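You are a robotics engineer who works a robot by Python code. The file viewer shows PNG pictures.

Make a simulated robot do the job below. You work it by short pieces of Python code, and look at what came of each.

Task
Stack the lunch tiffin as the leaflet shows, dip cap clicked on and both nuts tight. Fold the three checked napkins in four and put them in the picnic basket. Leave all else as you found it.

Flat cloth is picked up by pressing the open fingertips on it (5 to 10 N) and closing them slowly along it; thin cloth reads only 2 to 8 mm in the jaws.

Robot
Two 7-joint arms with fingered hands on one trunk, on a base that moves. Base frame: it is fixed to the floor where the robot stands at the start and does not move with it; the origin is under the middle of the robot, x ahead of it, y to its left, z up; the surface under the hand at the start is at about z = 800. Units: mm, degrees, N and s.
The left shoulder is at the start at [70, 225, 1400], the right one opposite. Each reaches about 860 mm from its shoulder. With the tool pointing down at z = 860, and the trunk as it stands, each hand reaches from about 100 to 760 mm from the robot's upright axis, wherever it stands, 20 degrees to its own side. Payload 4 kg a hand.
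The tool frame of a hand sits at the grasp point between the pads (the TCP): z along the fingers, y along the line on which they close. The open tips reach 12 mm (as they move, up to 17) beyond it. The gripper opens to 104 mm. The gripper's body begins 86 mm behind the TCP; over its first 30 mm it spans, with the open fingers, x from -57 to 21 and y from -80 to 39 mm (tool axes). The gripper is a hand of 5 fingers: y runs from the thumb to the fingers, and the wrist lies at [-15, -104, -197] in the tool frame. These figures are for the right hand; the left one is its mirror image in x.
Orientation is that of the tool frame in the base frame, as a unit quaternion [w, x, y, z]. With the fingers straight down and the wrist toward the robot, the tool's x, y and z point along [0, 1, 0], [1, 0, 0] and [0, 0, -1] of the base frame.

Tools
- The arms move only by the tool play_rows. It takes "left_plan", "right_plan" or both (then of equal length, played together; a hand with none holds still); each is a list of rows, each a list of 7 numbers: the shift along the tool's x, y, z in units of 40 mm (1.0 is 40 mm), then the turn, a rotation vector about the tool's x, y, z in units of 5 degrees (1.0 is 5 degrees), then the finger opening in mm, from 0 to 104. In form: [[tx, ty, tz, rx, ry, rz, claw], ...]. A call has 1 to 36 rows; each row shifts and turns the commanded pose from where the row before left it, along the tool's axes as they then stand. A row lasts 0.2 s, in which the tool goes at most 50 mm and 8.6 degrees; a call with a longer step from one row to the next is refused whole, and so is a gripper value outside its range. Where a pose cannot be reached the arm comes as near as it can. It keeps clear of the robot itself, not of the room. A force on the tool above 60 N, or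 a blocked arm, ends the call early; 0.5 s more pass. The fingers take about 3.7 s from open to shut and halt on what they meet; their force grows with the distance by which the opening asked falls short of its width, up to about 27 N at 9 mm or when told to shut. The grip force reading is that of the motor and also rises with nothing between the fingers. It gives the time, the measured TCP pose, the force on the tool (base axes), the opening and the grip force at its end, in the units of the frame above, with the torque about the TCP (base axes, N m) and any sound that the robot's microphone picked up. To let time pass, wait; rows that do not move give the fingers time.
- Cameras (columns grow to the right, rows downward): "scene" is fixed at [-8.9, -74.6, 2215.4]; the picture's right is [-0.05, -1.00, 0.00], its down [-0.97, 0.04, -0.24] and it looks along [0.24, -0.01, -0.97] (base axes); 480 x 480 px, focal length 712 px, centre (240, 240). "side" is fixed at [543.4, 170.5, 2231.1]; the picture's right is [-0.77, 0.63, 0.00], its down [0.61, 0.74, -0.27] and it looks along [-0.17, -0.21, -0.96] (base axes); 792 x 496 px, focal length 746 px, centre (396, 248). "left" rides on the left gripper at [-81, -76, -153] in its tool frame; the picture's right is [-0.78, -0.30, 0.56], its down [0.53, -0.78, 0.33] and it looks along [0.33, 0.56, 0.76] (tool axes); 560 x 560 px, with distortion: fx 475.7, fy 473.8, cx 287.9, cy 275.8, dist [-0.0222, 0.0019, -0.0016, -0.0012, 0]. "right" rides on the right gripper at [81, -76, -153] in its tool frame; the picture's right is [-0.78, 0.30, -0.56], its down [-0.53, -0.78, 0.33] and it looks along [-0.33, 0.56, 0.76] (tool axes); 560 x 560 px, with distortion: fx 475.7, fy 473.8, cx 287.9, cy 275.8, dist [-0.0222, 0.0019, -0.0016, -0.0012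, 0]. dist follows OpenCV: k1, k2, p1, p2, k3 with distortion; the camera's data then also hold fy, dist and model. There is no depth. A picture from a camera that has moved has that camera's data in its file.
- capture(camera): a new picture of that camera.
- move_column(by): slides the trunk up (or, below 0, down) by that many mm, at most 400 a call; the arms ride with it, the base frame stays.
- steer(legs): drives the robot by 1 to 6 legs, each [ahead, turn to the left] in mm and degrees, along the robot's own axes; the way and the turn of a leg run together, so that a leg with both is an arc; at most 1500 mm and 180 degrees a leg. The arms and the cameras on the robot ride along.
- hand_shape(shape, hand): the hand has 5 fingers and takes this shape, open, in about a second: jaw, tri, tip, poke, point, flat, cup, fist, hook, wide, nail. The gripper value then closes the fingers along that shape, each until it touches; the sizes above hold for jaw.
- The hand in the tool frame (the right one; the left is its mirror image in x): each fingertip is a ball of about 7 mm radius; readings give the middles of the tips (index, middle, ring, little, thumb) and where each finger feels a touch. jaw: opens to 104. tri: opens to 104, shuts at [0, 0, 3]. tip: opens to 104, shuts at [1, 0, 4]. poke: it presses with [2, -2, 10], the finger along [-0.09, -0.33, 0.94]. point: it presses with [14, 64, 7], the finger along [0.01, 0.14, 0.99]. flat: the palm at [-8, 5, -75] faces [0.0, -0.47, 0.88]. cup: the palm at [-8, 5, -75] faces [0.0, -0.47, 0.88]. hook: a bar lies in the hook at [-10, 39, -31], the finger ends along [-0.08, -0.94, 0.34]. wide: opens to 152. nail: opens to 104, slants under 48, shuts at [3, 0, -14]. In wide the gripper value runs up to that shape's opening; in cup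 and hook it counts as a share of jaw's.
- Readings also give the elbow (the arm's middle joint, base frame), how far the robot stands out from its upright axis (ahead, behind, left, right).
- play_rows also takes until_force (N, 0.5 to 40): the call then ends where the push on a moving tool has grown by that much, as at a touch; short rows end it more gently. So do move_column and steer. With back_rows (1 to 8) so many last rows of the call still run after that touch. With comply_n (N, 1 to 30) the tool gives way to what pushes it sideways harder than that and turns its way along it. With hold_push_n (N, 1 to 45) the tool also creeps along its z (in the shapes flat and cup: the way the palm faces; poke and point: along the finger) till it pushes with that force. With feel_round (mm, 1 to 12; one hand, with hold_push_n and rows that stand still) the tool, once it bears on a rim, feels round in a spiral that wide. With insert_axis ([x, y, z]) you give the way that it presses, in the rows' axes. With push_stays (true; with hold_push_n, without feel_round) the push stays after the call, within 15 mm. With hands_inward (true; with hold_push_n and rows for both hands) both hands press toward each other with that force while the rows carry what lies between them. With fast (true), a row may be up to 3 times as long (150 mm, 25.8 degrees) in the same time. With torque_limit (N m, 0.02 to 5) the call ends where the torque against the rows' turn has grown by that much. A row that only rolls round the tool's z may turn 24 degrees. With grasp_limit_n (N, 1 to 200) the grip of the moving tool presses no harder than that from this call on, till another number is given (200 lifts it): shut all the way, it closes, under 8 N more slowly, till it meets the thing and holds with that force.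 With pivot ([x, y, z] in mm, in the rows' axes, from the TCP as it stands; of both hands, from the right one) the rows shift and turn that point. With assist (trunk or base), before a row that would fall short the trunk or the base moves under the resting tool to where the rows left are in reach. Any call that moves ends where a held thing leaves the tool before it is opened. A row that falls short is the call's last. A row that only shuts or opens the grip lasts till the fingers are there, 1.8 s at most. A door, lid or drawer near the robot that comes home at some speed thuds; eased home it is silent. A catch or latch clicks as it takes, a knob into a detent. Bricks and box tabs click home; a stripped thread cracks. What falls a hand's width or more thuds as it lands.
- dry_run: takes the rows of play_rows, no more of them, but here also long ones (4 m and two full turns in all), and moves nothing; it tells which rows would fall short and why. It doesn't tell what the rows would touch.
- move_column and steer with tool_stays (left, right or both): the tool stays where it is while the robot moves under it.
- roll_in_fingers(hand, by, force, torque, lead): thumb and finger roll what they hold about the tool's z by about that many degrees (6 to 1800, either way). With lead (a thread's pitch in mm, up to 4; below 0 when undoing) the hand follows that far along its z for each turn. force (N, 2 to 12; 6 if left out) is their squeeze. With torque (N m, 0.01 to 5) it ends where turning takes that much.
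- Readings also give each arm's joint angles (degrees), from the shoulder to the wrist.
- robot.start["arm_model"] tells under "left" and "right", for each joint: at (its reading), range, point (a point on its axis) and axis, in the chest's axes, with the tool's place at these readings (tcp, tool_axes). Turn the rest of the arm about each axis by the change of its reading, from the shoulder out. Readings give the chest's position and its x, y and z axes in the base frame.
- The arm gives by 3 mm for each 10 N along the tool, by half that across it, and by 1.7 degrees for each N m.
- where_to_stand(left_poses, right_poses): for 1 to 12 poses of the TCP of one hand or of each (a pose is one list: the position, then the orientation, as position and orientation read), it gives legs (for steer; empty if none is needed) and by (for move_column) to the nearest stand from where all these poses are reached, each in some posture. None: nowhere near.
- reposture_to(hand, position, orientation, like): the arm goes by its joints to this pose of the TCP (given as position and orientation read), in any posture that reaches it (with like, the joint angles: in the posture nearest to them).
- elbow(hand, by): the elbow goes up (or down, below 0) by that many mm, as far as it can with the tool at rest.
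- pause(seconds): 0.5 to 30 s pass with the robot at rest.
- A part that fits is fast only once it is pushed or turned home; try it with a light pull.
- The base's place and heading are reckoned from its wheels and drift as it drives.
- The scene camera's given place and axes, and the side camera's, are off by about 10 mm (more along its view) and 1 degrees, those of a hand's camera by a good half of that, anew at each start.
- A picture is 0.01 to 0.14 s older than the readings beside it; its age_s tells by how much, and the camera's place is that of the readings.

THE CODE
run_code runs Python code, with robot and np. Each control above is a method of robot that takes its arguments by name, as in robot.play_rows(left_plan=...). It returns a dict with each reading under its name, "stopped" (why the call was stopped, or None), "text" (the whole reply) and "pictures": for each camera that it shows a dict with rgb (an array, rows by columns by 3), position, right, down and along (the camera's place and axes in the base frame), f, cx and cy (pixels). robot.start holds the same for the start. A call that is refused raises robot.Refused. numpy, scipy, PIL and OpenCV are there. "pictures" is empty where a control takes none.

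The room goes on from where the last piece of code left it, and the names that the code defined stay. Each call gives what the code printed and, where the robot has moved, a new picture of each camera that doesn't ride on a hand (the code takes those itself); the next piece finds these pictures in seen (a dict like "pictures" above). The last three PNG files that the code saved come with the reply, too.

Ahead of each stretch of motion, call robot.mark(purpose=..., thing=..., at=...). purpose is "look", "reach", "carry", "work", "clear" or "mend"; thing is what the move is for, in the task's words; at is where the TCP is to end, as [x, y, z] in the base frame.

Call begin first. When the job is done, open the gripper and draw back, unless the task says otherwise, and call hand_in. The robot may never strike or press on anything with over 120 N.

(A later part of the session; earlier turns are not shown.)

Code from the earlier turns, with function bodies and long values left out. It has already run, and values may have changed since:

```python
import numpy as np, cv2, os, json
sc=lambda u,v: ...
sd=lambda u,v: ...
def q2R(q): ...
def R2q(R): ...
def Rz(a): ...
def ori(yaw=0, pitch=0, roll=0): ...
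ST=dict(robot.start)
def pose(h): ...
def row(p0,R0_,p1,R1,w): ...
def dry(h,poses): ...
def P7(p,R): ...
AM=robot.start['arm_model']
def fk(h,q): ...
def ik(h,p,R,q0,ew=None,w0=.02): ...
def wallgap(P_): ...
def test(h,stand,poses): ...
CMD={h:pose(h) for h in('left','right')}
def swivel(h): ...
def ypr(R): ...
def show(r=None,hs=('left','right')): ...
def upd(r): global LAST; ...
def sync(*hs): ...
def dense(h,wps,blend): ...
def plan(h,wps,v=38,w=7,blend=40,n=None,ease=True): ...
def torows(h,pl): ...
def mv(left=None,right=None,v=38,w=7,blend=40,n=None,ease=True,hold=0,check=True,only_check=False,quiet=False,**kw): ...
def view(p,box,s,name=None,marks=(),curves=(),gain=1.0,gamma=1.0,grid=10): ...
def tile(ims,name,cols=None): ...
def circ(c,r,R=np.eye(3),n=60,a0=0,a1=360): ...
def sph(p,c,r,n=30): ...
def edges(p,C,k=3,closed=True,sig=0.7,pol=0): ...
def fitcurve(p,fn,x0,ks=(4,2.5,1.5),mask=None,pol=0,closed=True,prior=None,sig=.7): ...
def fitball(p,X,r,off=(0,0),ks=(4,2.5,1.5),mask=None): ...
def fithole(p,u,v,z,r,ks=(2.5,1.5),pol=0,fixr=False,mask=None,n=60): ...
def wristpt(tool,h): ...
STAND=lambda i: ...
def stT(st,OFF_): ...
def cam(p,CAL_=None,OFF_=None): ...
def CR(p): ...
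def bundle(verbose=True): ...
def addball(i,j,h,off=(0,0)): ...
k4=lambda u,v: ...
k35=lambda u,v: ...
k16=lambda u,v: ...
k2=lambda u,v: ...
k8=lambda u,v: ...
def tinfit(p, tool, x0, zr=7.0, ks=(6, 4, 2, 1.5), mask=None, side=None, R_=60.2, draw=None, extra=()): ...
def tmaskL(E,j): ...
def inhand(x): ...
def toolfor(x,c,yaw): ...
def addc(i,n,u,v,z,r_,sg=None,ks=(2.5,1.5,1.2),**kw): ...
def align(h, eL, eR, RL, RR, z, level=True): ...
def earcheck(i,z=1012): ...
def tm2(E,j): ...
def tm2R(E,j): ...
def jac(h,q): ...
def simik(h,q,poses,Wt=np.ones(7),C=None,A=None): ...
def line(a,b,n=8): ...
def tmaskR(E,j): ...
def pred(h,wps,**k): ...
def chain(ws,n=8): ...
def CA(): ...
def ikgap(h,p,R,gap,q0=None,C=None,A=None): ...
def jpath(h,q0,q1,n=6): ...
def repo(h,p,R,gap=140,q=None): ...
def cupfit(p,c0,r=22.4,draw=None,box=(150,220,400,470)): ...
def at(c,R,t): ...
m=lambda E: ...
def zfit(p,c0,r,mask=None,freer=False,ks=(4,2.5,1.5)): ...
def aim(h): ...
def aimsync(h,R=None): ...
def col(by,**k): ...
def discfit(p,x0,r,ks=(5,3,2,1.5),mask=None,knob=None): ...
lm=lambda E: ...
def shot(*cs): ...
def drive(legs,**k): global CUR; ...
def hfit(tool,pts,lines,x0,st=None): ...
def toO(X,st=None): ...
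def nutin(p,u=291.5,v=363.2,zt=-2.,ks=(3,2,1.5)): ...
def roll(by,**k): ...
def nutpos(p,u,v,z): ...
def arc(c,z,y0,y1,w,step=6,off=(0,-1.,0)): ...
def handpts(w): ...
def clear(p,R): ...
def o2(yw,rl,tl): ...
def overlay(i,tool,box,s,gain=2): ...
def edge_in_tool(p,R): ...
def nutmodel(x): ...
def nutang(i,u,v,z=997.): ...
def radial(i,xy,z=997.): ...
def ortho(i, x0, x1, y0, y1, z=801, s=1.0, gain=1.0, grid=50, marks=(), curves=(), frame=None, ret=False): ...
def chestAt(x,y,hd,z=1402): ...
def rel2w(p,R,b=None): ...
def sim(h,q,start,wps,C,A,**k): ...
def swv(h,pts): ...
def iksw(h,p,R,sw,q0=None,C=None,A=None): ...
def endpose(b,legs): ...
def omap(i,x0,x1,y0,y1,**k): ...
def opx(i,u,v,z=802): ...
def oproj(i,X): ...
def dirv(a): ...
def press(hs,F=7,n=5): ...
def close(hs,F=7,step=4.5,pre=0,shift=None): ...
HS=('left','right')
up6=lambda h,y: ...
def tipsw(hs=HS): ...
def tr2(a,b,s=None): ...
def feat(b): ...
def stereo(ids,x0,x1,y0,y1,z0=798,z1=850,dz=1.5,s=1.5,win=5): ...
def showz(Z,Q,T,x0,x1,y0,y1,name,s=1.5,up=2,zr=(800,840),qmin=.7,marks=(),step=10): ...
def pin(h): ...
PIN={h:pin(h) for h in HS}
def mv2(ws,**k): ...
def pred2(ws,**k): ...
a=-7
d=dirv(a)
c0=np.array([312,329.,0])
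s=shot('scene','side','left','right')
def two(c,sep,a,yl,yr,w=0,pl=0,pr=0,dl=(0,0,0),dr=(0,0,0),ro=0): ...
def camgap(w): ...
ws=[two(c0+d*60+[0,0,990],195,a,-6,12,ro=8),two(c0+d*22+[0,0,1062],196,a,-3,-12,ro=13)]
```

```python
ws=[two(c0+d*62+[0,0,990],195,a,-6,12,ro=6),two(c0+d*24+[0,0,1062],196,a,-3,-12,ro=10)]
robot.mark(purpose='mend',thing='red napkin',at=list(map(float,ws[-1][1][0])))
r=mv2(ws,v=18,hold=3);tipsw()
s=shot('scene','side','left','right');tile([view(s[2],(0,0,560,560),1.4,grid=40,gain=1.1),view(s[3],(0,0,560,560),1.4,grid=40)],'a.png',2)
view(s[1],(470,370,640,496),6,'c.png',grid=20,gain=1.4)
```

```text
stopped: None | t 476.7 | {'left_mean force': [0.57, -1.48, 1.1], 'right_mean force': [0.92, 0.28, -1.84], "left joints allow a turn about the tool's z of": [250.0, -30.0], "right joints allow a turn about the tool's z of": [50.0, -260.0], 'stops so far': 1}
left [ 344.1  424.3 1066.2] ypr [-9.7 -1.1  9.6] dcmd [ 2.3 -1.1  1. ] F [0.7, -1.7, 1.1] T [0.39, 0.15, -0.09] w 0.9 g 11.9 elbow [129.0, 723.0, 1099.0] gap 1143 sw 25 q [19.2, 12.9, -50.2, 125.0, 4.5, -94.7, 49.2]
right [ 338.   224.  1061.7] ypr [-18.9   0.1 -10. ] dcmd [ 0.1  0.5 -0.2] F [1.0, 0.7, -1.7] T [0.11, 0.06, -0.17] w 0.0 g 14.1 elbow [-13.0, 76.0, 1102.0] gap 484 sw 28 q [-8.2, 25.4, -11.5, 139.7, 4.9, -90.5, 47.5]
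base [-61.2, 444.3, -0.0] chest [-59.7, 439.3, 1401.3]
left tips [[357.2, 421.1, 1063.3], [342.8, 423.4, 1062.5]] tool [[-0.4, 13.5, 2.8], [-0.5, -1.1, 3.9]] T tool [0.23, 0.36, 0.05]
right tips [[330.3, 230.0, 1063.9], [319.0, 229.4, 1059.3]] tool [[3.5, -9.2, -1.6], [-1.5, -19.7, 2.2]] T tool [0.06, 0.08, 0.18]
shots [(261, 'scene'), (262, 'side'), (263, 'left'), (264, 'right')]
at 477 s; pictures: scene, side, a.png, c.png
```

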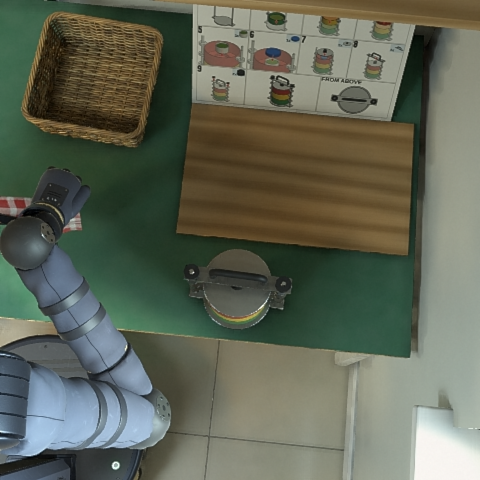

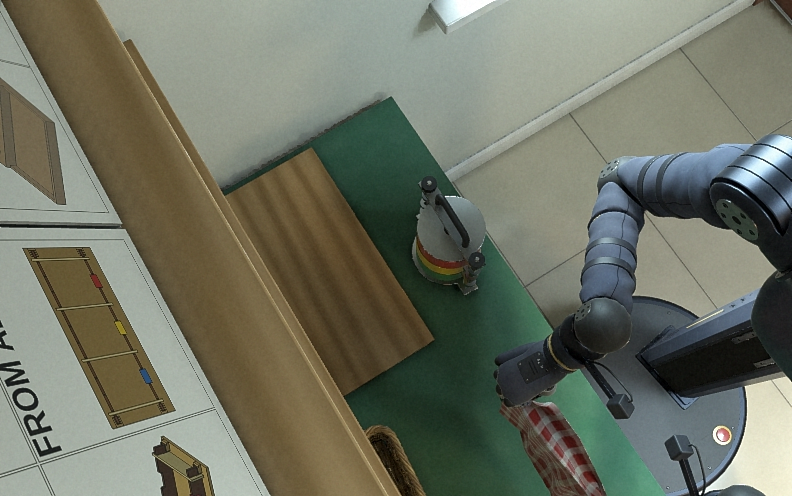

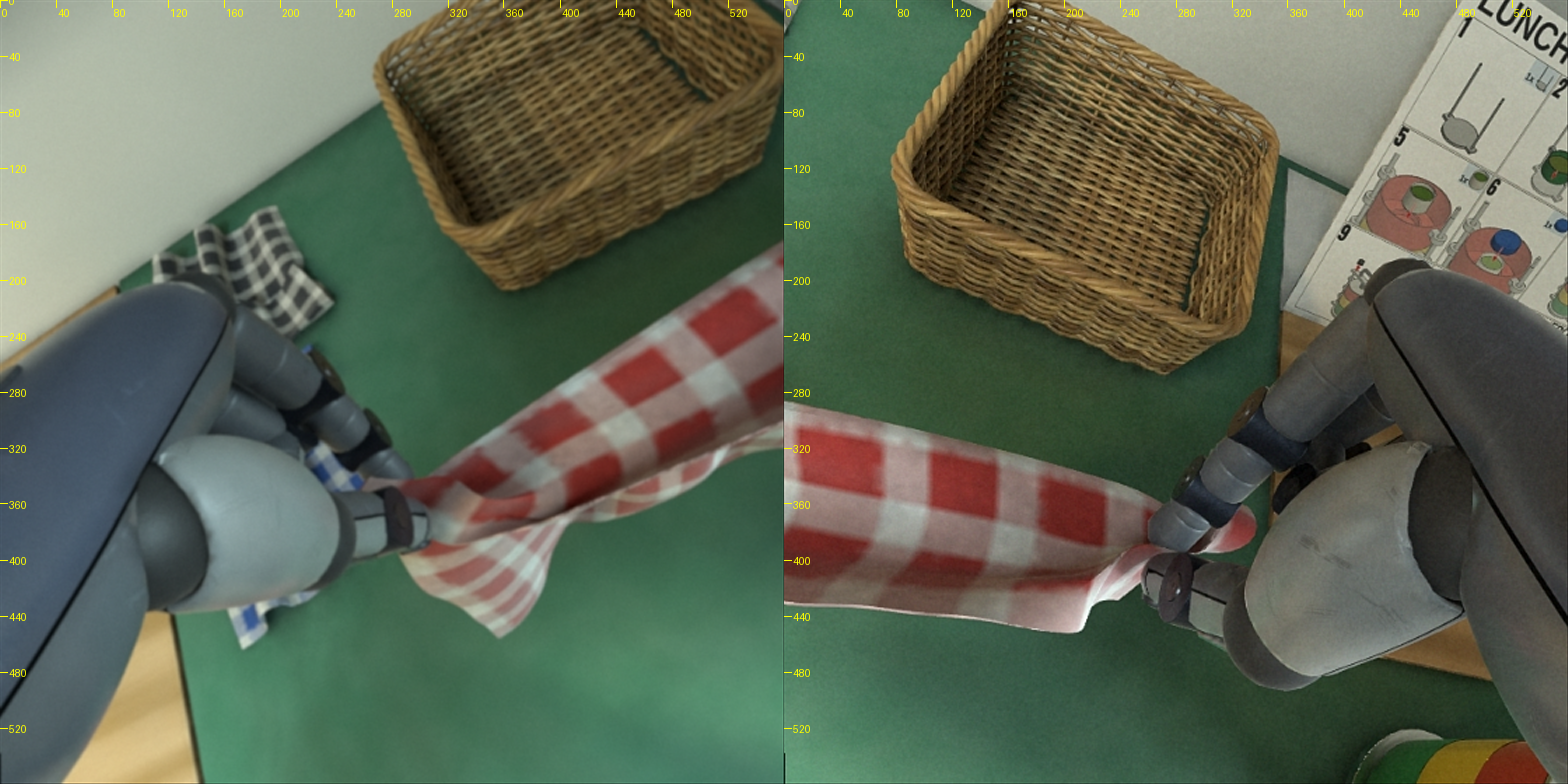

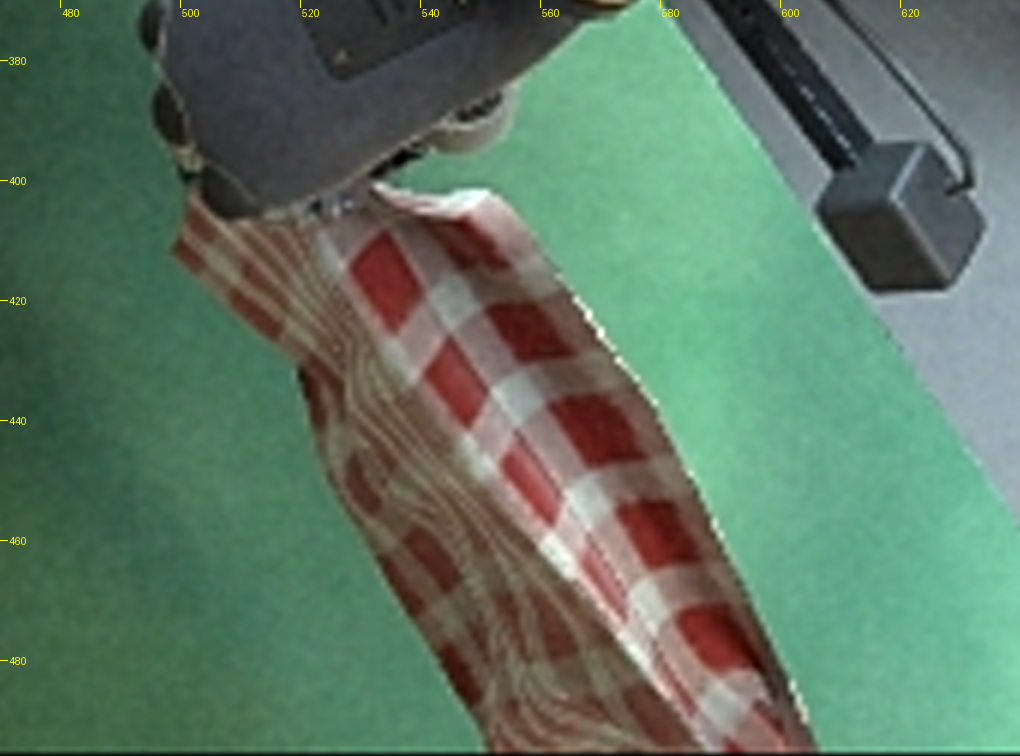

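```python
import inspect
print(pose('left'),pose('right'),c0,d,a)
```

```text
(array([ 344.1,  424.3, 1066.2]), array([[ 0.2,  1. , -0. ],
       [ 1. , -0.2, -0.2],
       [-0.2, -0. , -1. ]])) (array([ 338. ,  224. , 1061.7]), array([[ 0.3,  0.9,  0.1],
       [ 0.9, -0.3,  0.2],
       [ 0.2,  0. , -1. ]])) [312. 329.   0.] [ 1.  -0.1  0. ] -7
at 477 s; pictures: none, as the robot has not moved
```

```python
P=shot('scene','side','left','right')
print([p['id'] for p in P])
view(P[0],(0,60,300,360),3,'a.png',grid=20)
view(P[1],(0,0,792,496),1.3,'b.png',grid=50)
tile([view(P[2],(0,0,560,560),1.2,grid=50),view(P[3],(0,0,560,560),1.2,grid=50)],'c.png')
```

```text
shots [(265, 'scene'), (266, 'side'), (267, 'left'), (268, 'right')]
[265, 266, 267, 268]
at 478 s; pictures: a.png, b.png, c.png
```

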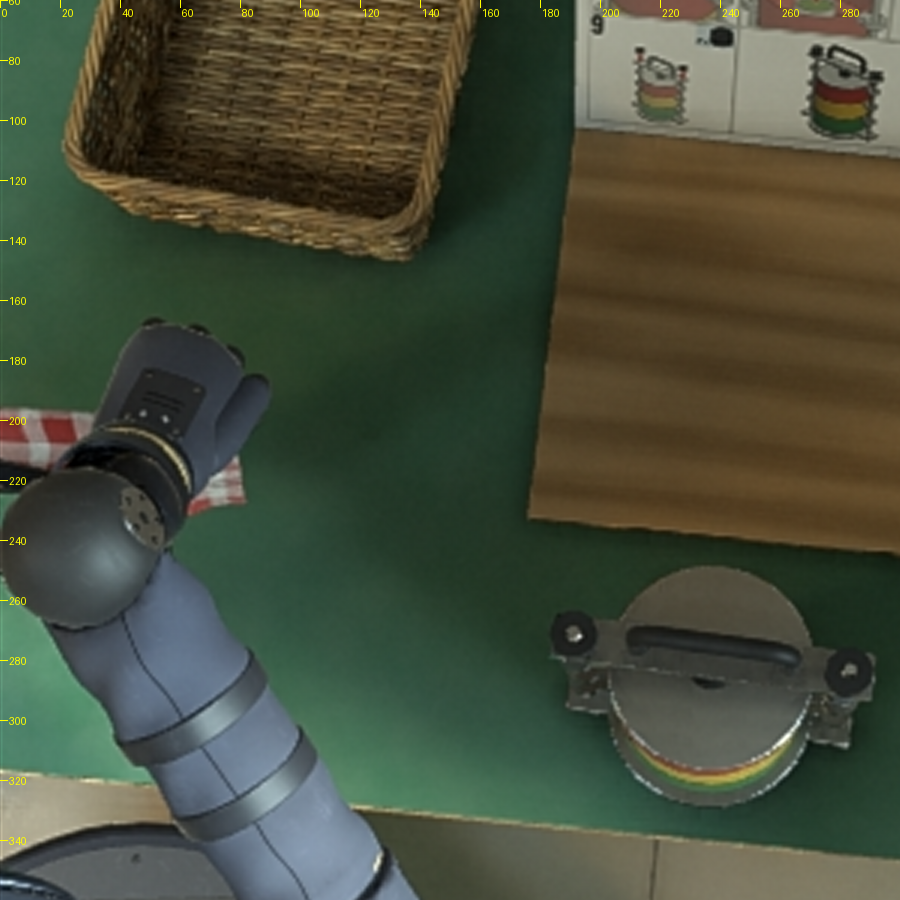

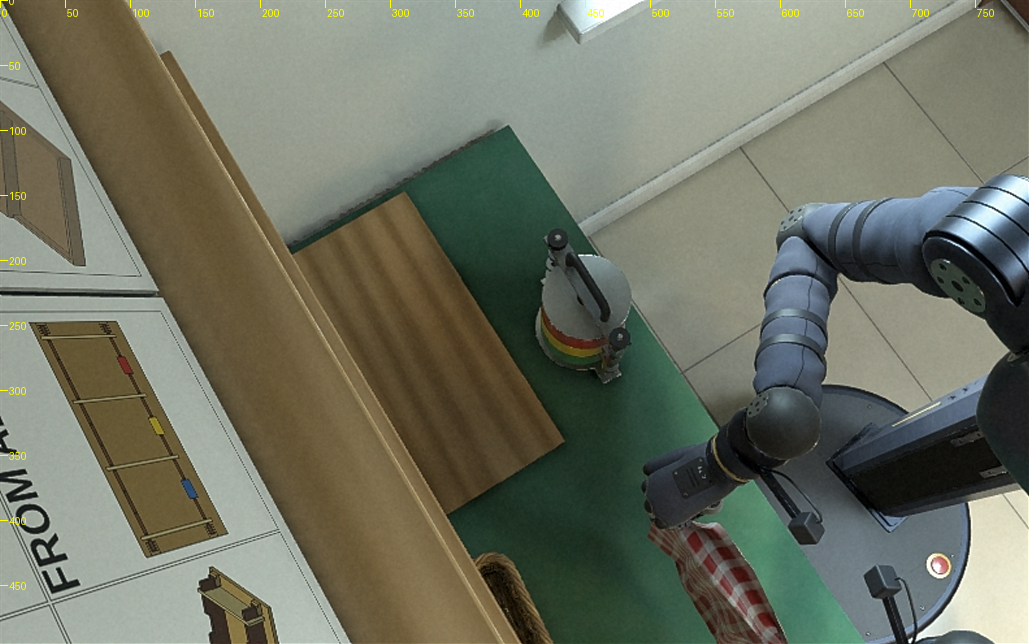

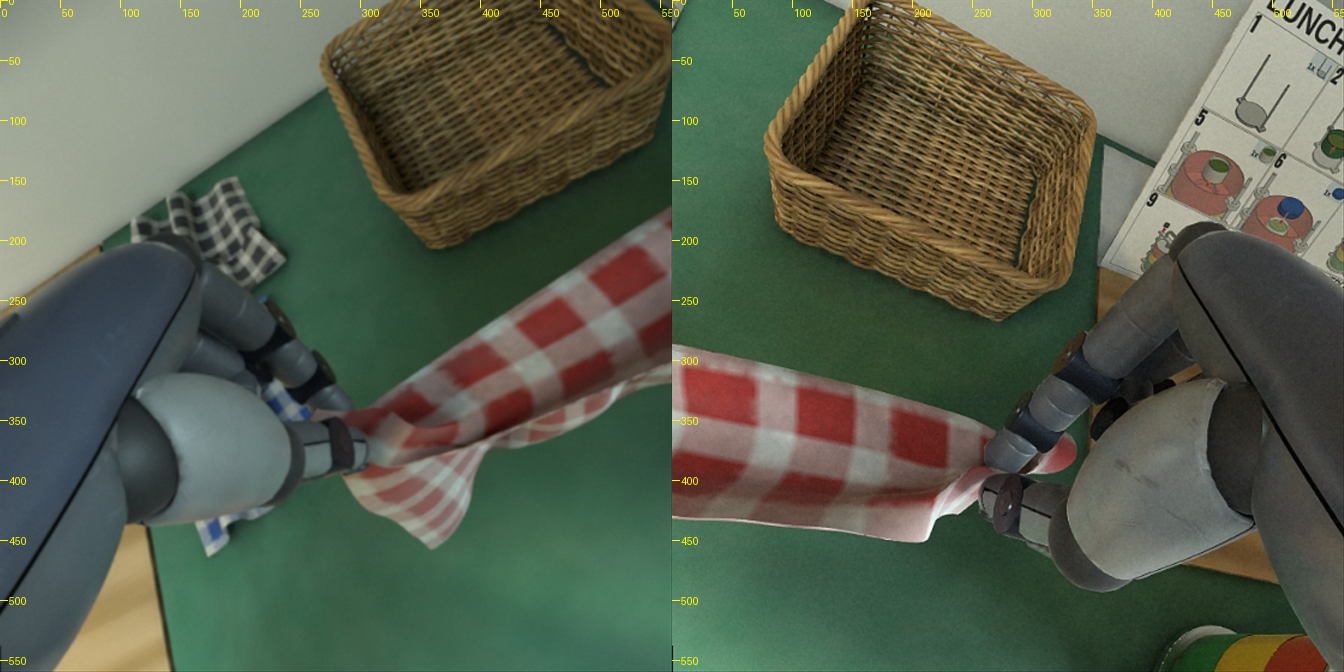

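```python
tile([view(P[1],(470,360,650,496),5,grid=20,gain=1.3),view(P[2],(250,300,500,490),3.6,grid=20,gain=1.2)],'a.png')
print(np.round(ST['left_fingertips'],1),np.round(ST['right_fingertips'],1))
for k in ST: 
    if 'open' in k or 'grip' in k: print(k,ST[k])
```

```text
[[ -0.4  13.5   2.8]
 [  8.7  -1.7 -58.4]
 [ 24.6  -3.6 -65.8]
 [ 36.9  -6.4 -70.7]
 [ -0.5  -1.1   3.9]] [[  3.5  -9.2  -1.6]
 [ -8.4  -2.  -59.3]
 [-25.2  -5.3 -65.3]
 [-36.9  -5.8 -70.8]
 [ -1.5 -19.7   2.2]]
left_grip_force 11.9
right_grip_force 14.1
at 478 s; pictures: a.png
```

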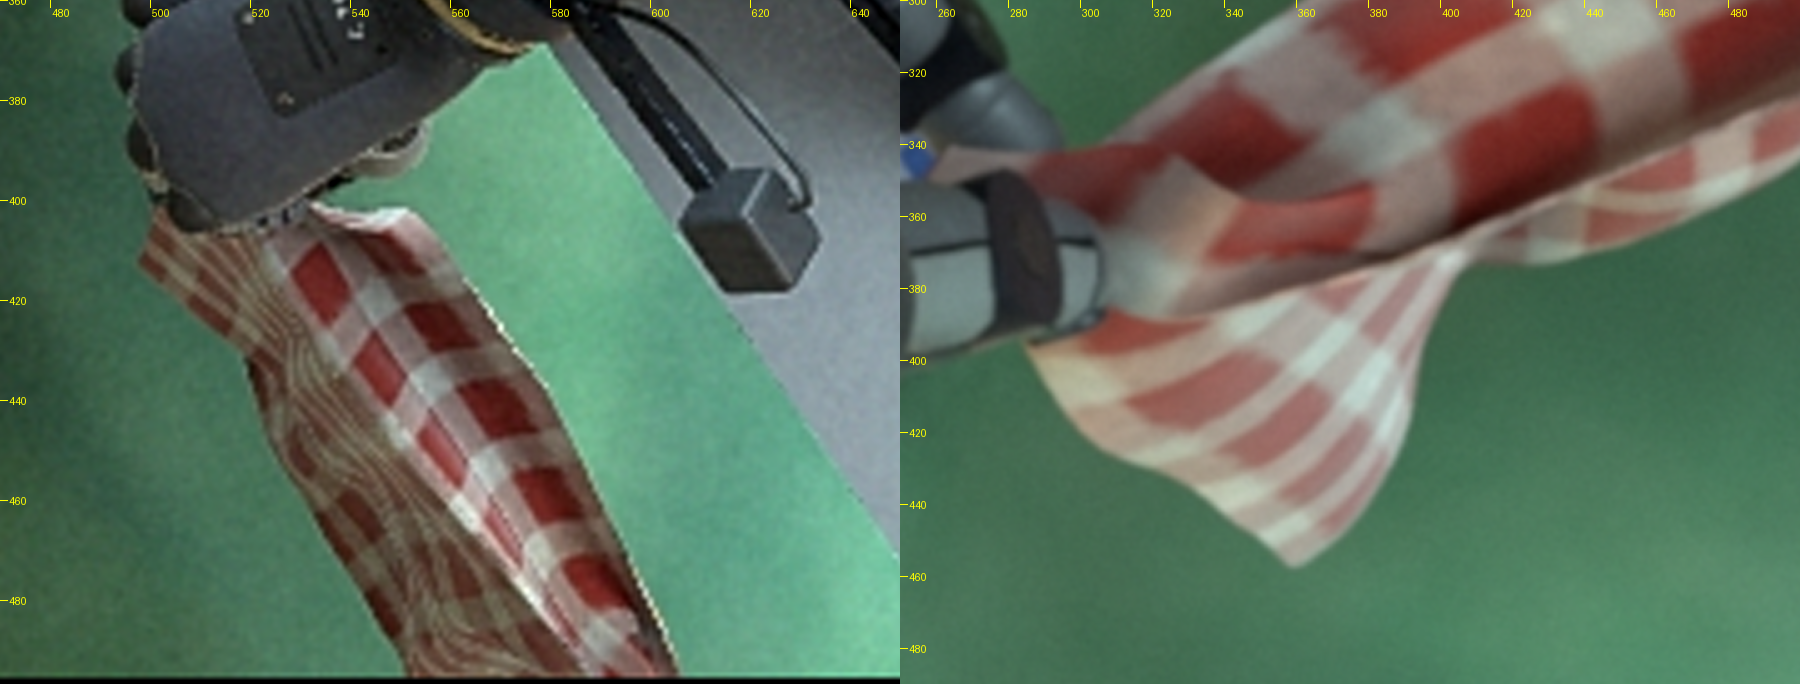

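```python
kw=dict(ro=10)
ws=[two(c0+d*10+[0,0,1034],195,a,-3,-12,**kw),two(c0+d*44+[0,0,1002],195,a,-3,-12,**kw),two(c0+d*138+[0,0,910],195,a,-3,-12,**kw)]
print([camgap(w) for w in ws], ws[-1][0][0],ws[-1][1][0])
robot.mark(purpose='work',thing='red checked napkin',at=[float(x) for x in ws[-1][1][0]])
r=mv2(ws,v=14,blend=12)
P=shot('scene','side','left','right')
view(P[0],(0,100,150,290),4.5,'a.png',grid=20)
view(P[1],(400,340,650,496),4,'b.png',grid=20,gain=1.2)
tile([view(P[2],(0,0,560,560),1.2,grid=50),view(P[3],(0,0,560,560),1.2,grid=50)],'c.png')
```

```text
[90, 90, 90] [454.9 411.  913.2] [451.1 210.1 909.9]
stopped: None | t 481.7 | {"left joints allow a turn about the tool's z of": [120.0, -40.0], "right joints allow a turn about the tool's z of": [80.0, -210.0], 'stops so far': 1}
left [455.4 411.2 913.3] ypr [-9.8 -1.   9.6] dcmd [0.5 0.2 0.1] F [0.0, 0.0, 1.0] T [-0.07, 0.3, -0.07] w 0.9 g 11.9 elbow [151.0, 701.0, 1105.0] gap 1124 sw 29 q [23.2, 9.0, -50.2, 85.3, 6.1, -60.6, 45.4]
right [451.6 209.5 909. ] ypr [-18.9   0.1 -10. ] dcmd [ 0.5 -0.6 -0.9] F [-0.3, 0.3, -0.3] T [0.05, -0.01, -0.11] w 0.2 g 14.1 elbow [39.0, 106.0, 1091.0] gap 521 sw 27 q [1.7, 20.1, -15.9, 99.6, 2.9, -60.7, 44.3]
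base [-61.2, 444.3, -0.0] chest [-59.7, 439.2, 1401.6]
shots [(269, 'scene'), (270, 'side'), (271, 'left'), (272, 'right')]
at 482 s; pictures: scene, side, a.png, b.png, c.png
```

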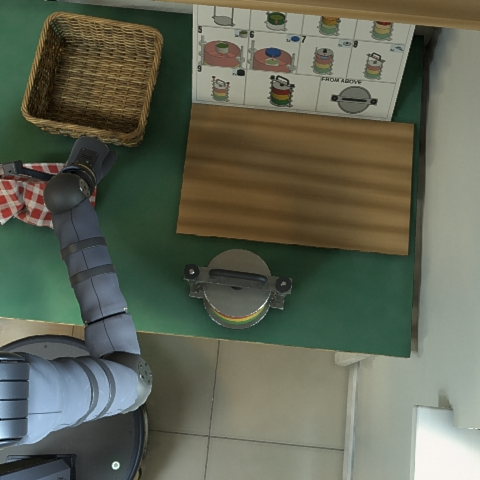

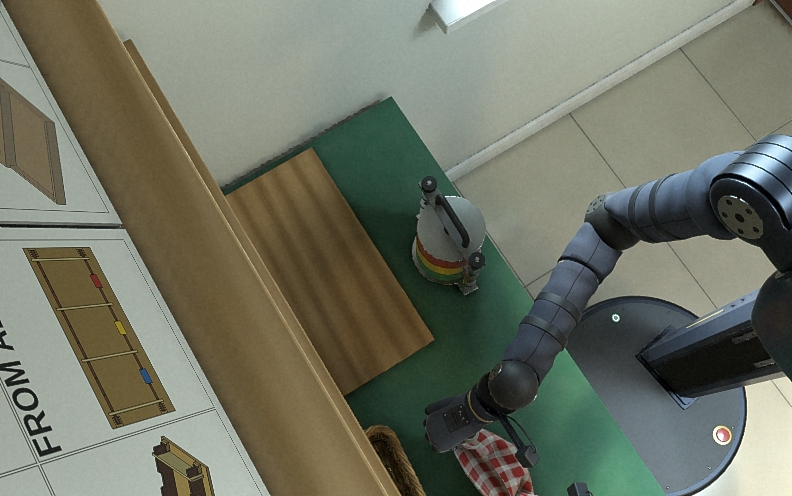

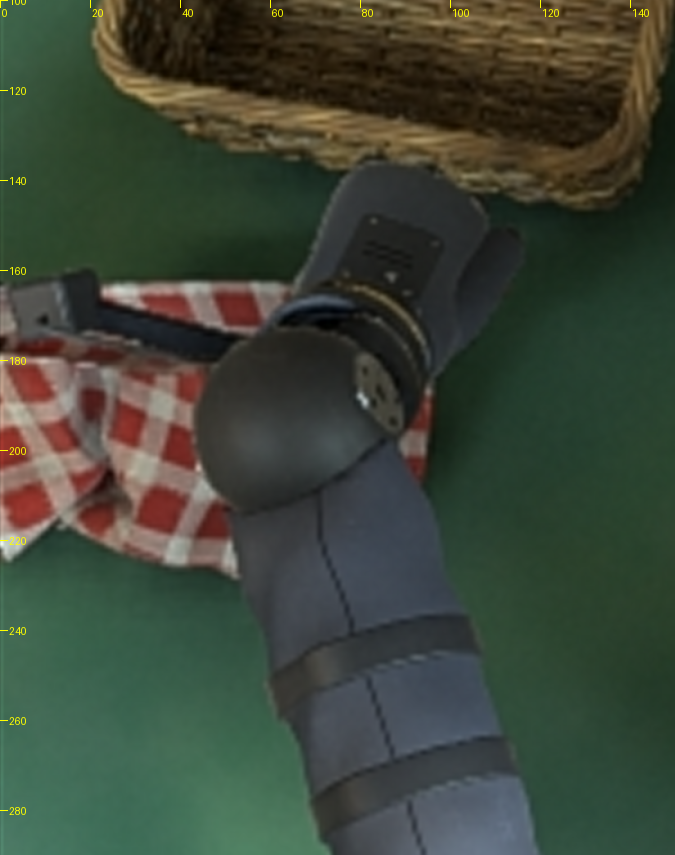

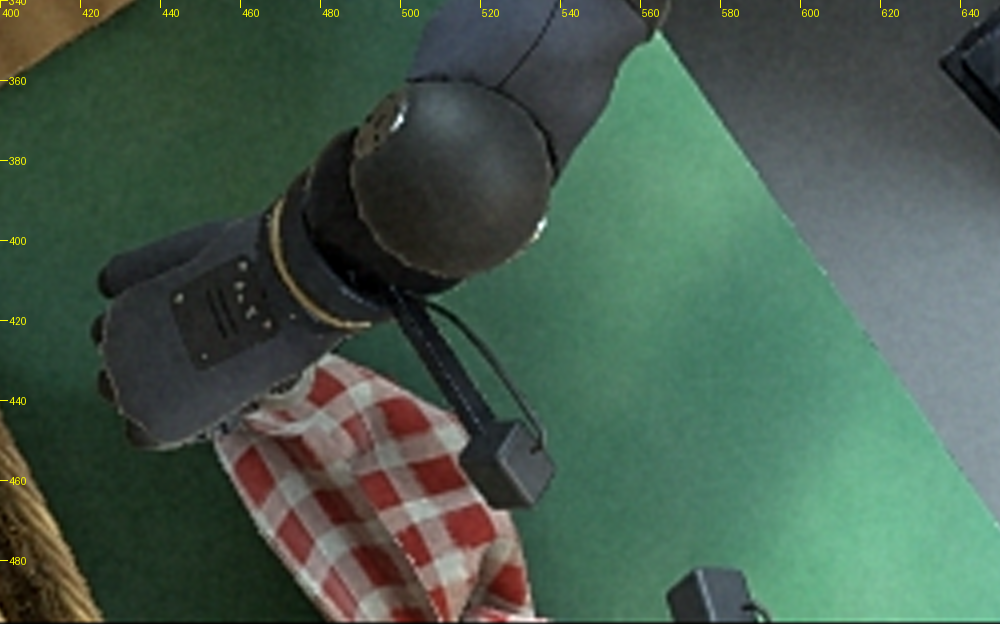

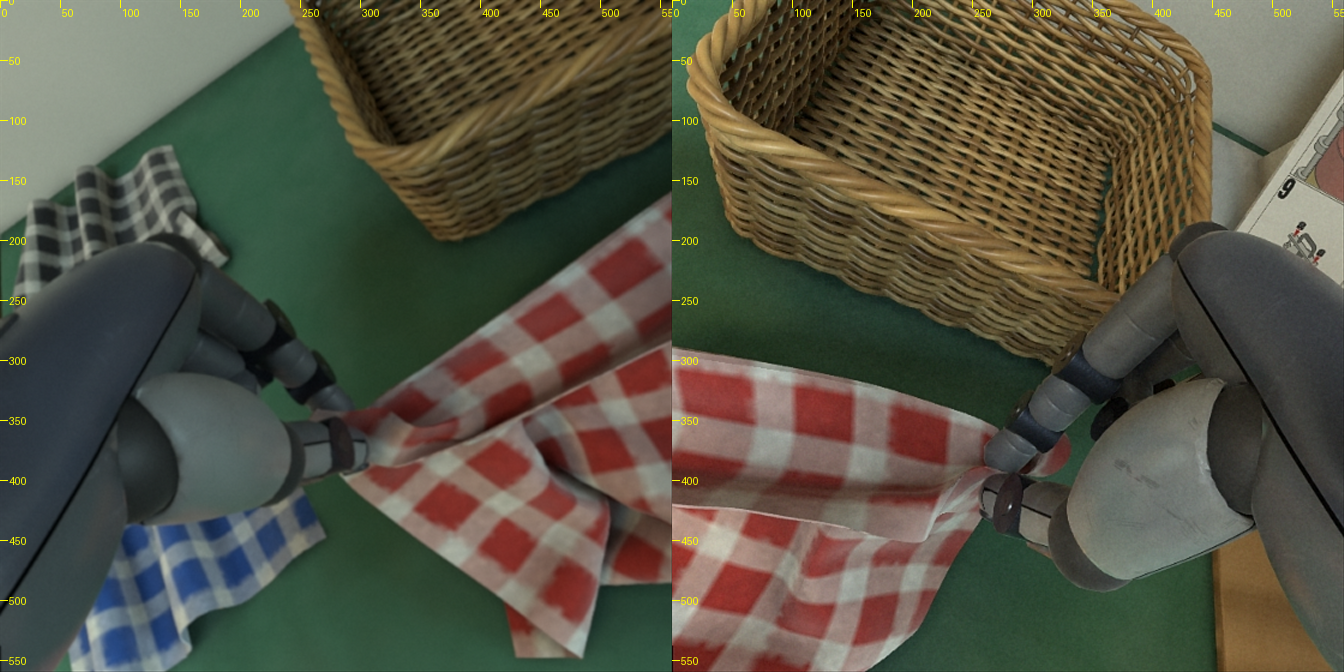

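```python
ims=[omap(p,280,520,150,470,z=803,s=2.4,grid=20) for p in P]
tile(ims,'a.png',2)
view(P[2],(260,300,560,560),3.5,'b.png',grid=20,gain=1.2)
view(P[3],(0,300,300,560),3.5,'c.png',grid=20,gain=1.2)
```

```text
at 482 s; pictures: a.png, b.png, c.png
```

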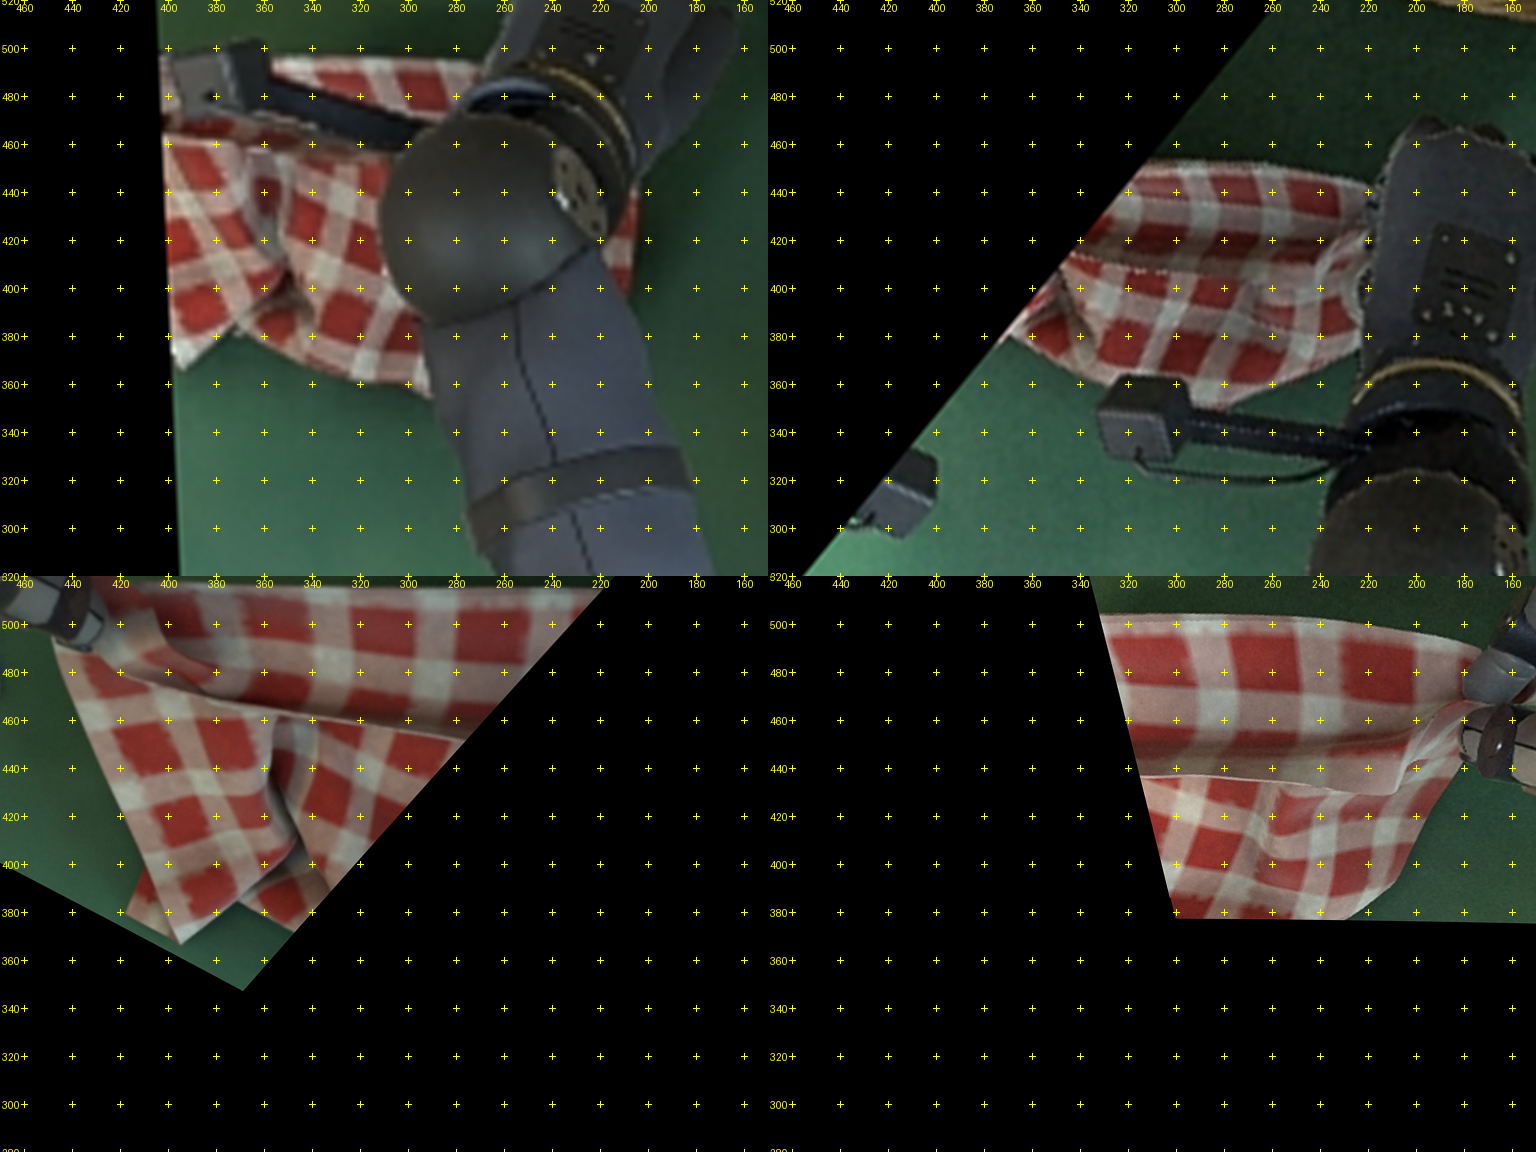

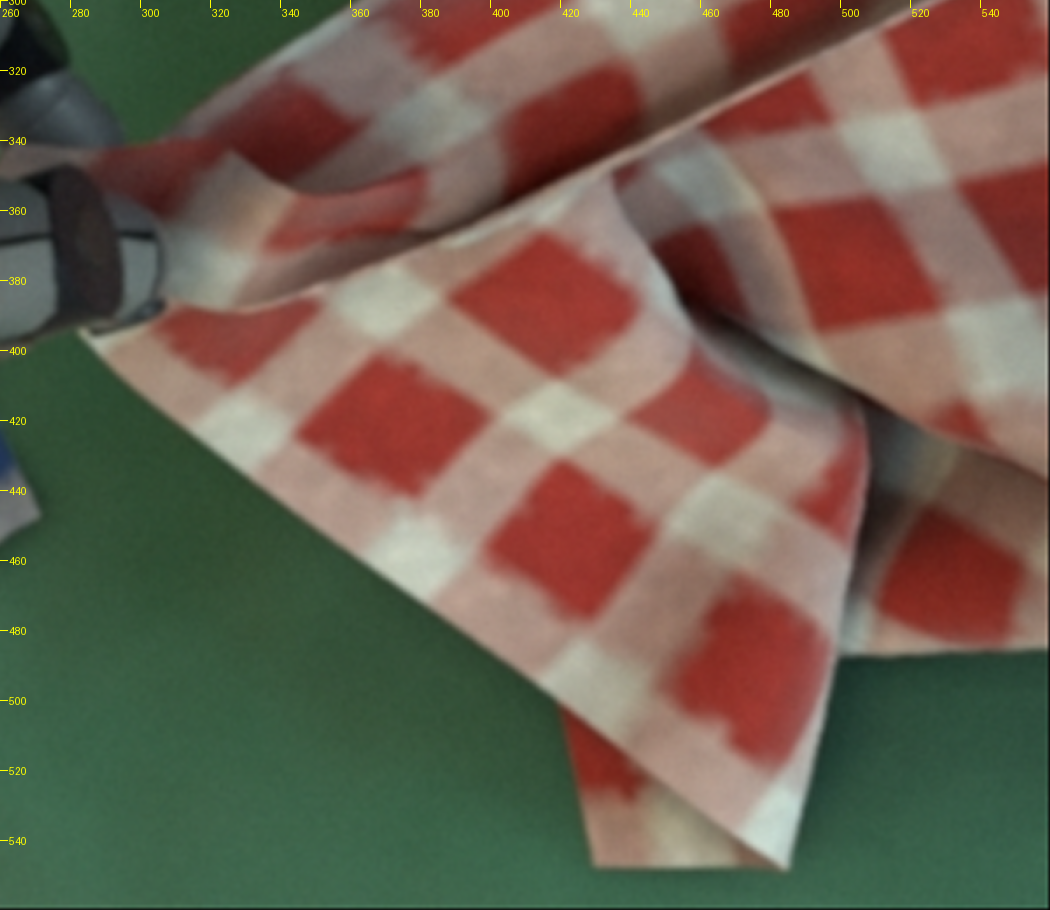

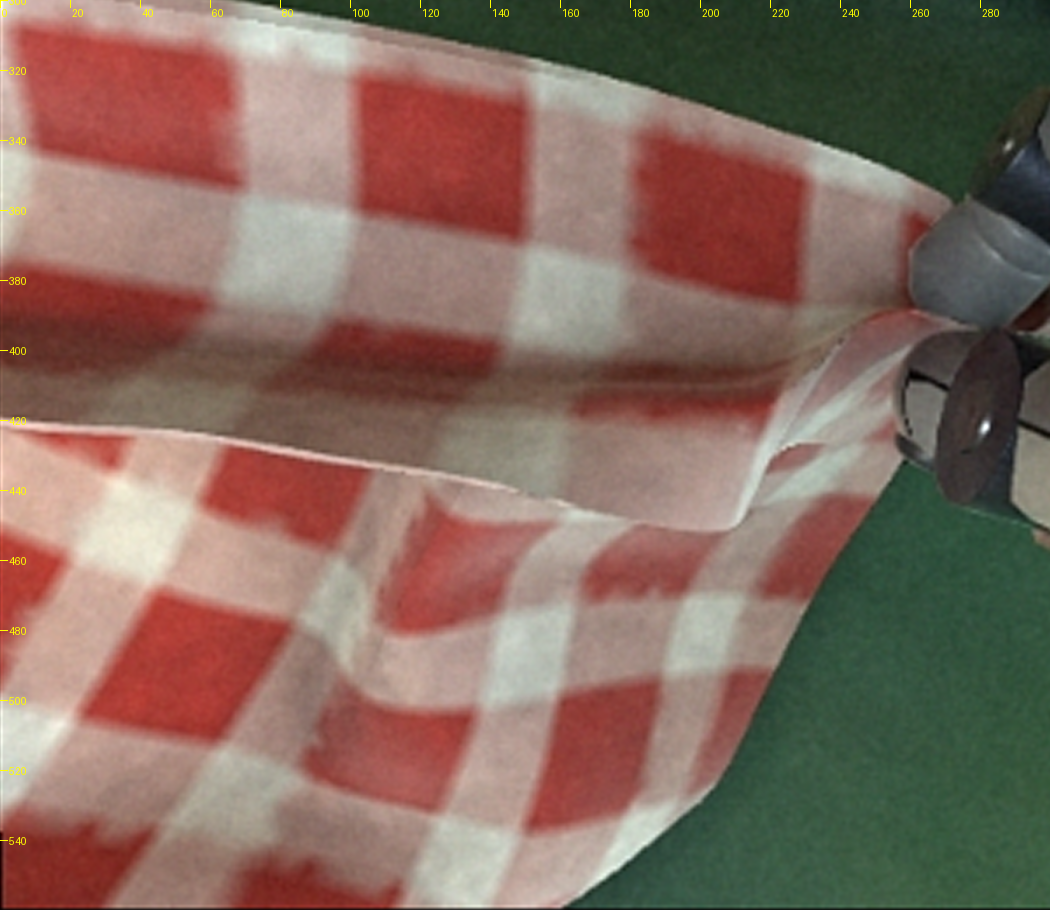

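```python
omap(P[0],100,560,100,420,z=800.3,s=2,grid=20).save('a.png')
omap(P[1],-800,300,-100,900,z=0,s=0.8,grid=100).save('b.png')
print({k:v for k,v in ST.items() if 'out' in k or 'stand' in k})
```

```text
{'stands out': [560.0, 270.0, 340.0, 400.0]}
at 482 s; pictures: a.png, b.png
```

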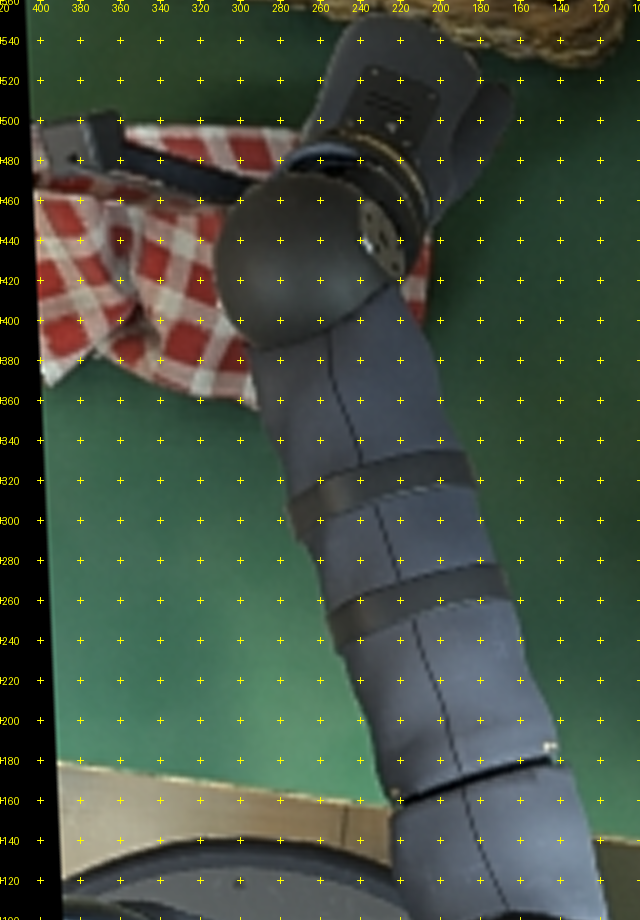

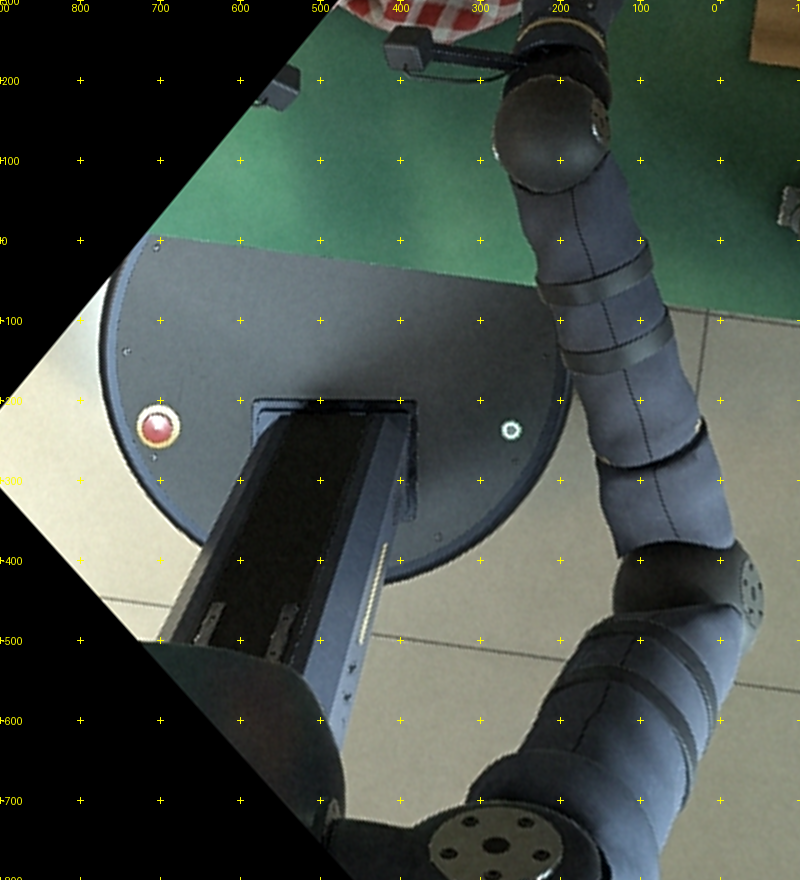

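```python
a=-7.5;d=dirv(a);E0=np.array([170,325,0.])
def S(s,z,sep=195,yl=-3,yr=-12,ro=10,**k): return two(E0+d*s+[0,0,z],sep,a,yl,yr,ro=ro,**k)
path=[S(200,1035),S(-45,1035),S(-45,850),S(0,822),S(255,820),S(150,920),S(75,815)]
for bx,cz in((-61,1402),(-61,1480),(-61,1540),(-160,1402),(-160,1460),(-210,1402)):
    C,A=chestAt(bx+1.5,439.2,0,cz);print(bx,cz)
    for j,h in enumerate(HS):
        out=[]
        for w in path:
            q,e=iksw(h,w[j][0],w[j][1],29,C=C,A=A);lo,hi=np.array(AM[h]['range']).T
            m=np.minimum(q-lo,hi-q);out.append((round(e,1),int(m.min()),int(m.argmin())+1,int(q[3])))
        print(' ',h,out)
```

```text
-61 1402
  left [(np.float64(0.0), 28, 6, 115), (np.float64(0.0), 0, 4, 143), (np.float64(0.0), 32, 4, 111), (np.float64(0.0), 40, 4, 103), (np.float64(0.0), 28, 2, 70), (np.float64(0.0), 36, 4, 107), (np.float64(0.0), 44, 2, 96)]
  right [(np.float64(0.0), 12, 4, 131), (np.float64(53.0), 0, 4, 143), (np.float64(0.0), 25, 4, 118), (np.float64(0.0), 21, 1, 112), (np.float64(0.0), 41, 2, 86), (np.float64(0.0), 23, 4, 120), (np.float64(0.0), 33, 1, 106)]
-61 1480
  left [(np.float64(0.0), 36, 2, 105), (np.float64(0.0), 12, 4, 131), (np.float64(0.0), 38, 3, 93), (np.float64(0.0), 43, 2, 84), (np.float64(0.0), 21, 2, 46), (np.float64(0.0), 39, 2, 93), (np.float64(0.0), 38, 2, 77)]
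  right [(np.float64(0.0), 23, 4, 120), (np.float64(0.0), 3, 4, 140), (np.float64(0.0), 33, 7, 100), (np.float64(0.0), 29, 1, 93), (np.float64(0.0), 38, 2, 66), (np.float64(0.0), 38, 4, 105), (np.float64(0.0), 39, 2, 87)]
-61 1540
  left [(np.float64(0.0), 36, 2, 96), (np.float64(0.0), 23, 4, 120), (np.float64(0.0), 38, 3, 77), (np.float64(0.0), 37, 2, 66), (np.float64(10.2), 5, 4, 7), (np.float64(0.0), 36, 2, 79), (np.float64(0.0), 31, 2, 57)]
  right [(np.float64(0.0), 33, 4, 110), (np.float64(0.0), 15, 4, 128), (np.float64(0.0), 26, 7, 85), (np.float64(0.0), 36, 1, 76), (np.float64(0.0), 34, 2, 44), (np.float64(0.0), 40, 2, 92), (np.float64(0.0), 36, 2, 70)]
-160 1402
  left [(np.float64(0.0), 30, 2, 97), (np.float64(0.0), 6, 4, 137), (np.float64(0.0), 37, 4, 106), (np.float64(0.0), 44, 2, 96), (np.float64(0.0), 18, 2, 42), (np.float64(0.0), 34, 2, 92), (np.float64(0.0), 37, 2, 85)]
  right [(np.float64(0.0), 30, 4, 113), (np.float64(34.3), 0, 4, 143), (np.float64(0.0), 28, 4, 115), (np.float64(0.0), 37, 4, 106), (np.float64(0.0), 39, 2, 65), (np.float64(0.0), 37, 4, 106), (np.float64(0.0), 42, 2, 97)]
-160 1460
  left [(np.float64(0.0), 30, 2, 90), (np.float64(0.0), 14, 4, 129), (np.float64(0.0), 46, 2, 94), (np.float64(0.0), 40, 2, 83), (np.float64(7.4), 5, 4, 7), (np.float64(0.0), 32, 2, 82), (np.float64(0.0), 33, 2, 70)]
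  right [(np.float64(0.0), 37, 4, 106), (np.float64(0.0), 3, 4, 140), (np.float64(0.0), 34, 1, 102), (np.float64(0.0), 42, 2, 93), (np.float64(0.0), 35, 2, 48), (np.float64(0.0), 43, 2, 96), (np.float64(0.0), 40, 2, 83)]
-210 1402
  left [(np.float64(0.0), 27, 2, 85), (np.float64(0.0), 12, 4, 131), (np.float64(0.0), 41, 4, 102), (np.float64(0.0), 40, 2, 91), (np.float64(4.7), 5, 4, 7), (np.float64(0.0), 30, 2, 82), (np.float64(0.0), 33, 2, 77)]
  right [(np.float64(0.0), 35, 6, 102), (np.float64(5.3), 0, 4, 143), (np.float64(0.0), 31, 4, 112), (np.float64(0.0), 42, 4, 101), (np.float64(0.0), 36, 2, 50), (np.float64(0.0), 44, 2, 97), (np.float64(0.0), 42, 2, 90)]
at 482 s; pictures: none, as the robot has not moved
```

```python
robot.mark(purpose='mend',thing='red checked napkin',at=[452,210,1010])
r=upd(robot.move_column(by=100.));show(r)
for h in HS: CMD[h]=(CMD[h][0]+[0,0,100],CMD[h][1])
print([np.round(pose(h)[0]-CMD[h][0],1) for h in HS])
ws=[S(240,1025,yl=-8),S(-50,1020,yl=-8),S(-42,845,yl=-8)]
pred2(ws,v=26,blend=40)
mv2(ws,v=26,blend=40,only_check=True)
```

```text
stopped: None | t 482.8 | {'right hand out of reach, approached as far as the arm can': 'row 1', 'stops so far': 1}
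left [455.6 410.4 955.6] ypr [-9.7 -1.1  9.6] dcmd [ 0.7 -0.6 42.4] F [-0.6, 0.2, 0.4] T [-0.14, -0.14, -0.19] w 0.9 g 11.6 elbow [151.0, 702.0, 1148.0] gap 1125 sw 30 q [23.3, 9.1, -50.5, 85.2, 6.1, -60.5, 45.7]
right [452.1 209.6 951.8] ypr [-18.9   0.1 -10. ] dcmd [ 1.  -0.5 41.9] F [1.8, 0.8, -1.2] T [-0.06, 0.25, -0.07] w 0.2 g 13.6 elbow [41.0, 103.0, 1135.0] gap 518 sw 28 q [2.0, 20.7, -16.6, 99.5, 3.0, -60.6, 45.2]
base [-61.2, 444.3, -0.0] chest [-59.2, 439.0, 1444.7]
[array([  0.7,  -0.6, -57.6]), array([  1. ,  -0.5, -58.1])]
left margin [ 54.  34.  76.  10. 128.  36.  95.] end q [-11.  25. -70. 101. -36. -50.  77.] elbow [ -40.  785. 1141.]
right margin [  2.  35. 133.  -0. 129.  42. 105.] end q [-50.  12. -10. 108. -35. -25.  67.] elbow [-224.  147. 1222.]
21 rows every row is in reach
left fingertips at the last pose, as now bent (base frame): [[147.0, 425.0, 793.0], [137.0, 447.0, 852.0], [140.0, 465.0, 857.0], [141.0, 478.0, 860.0], [132.0, 429.0, 794.0]]
right fingertips at the last pose, as now bent (base frame): [[123.0, 235.0, 789.0], [122.0, 212.0, 844.0], [113.0, 197.0, 848.0], [108.0, 185.0, 851.0], [110.0, 234.0, 785.0]]
at 483 s; pictures: scene, side
```

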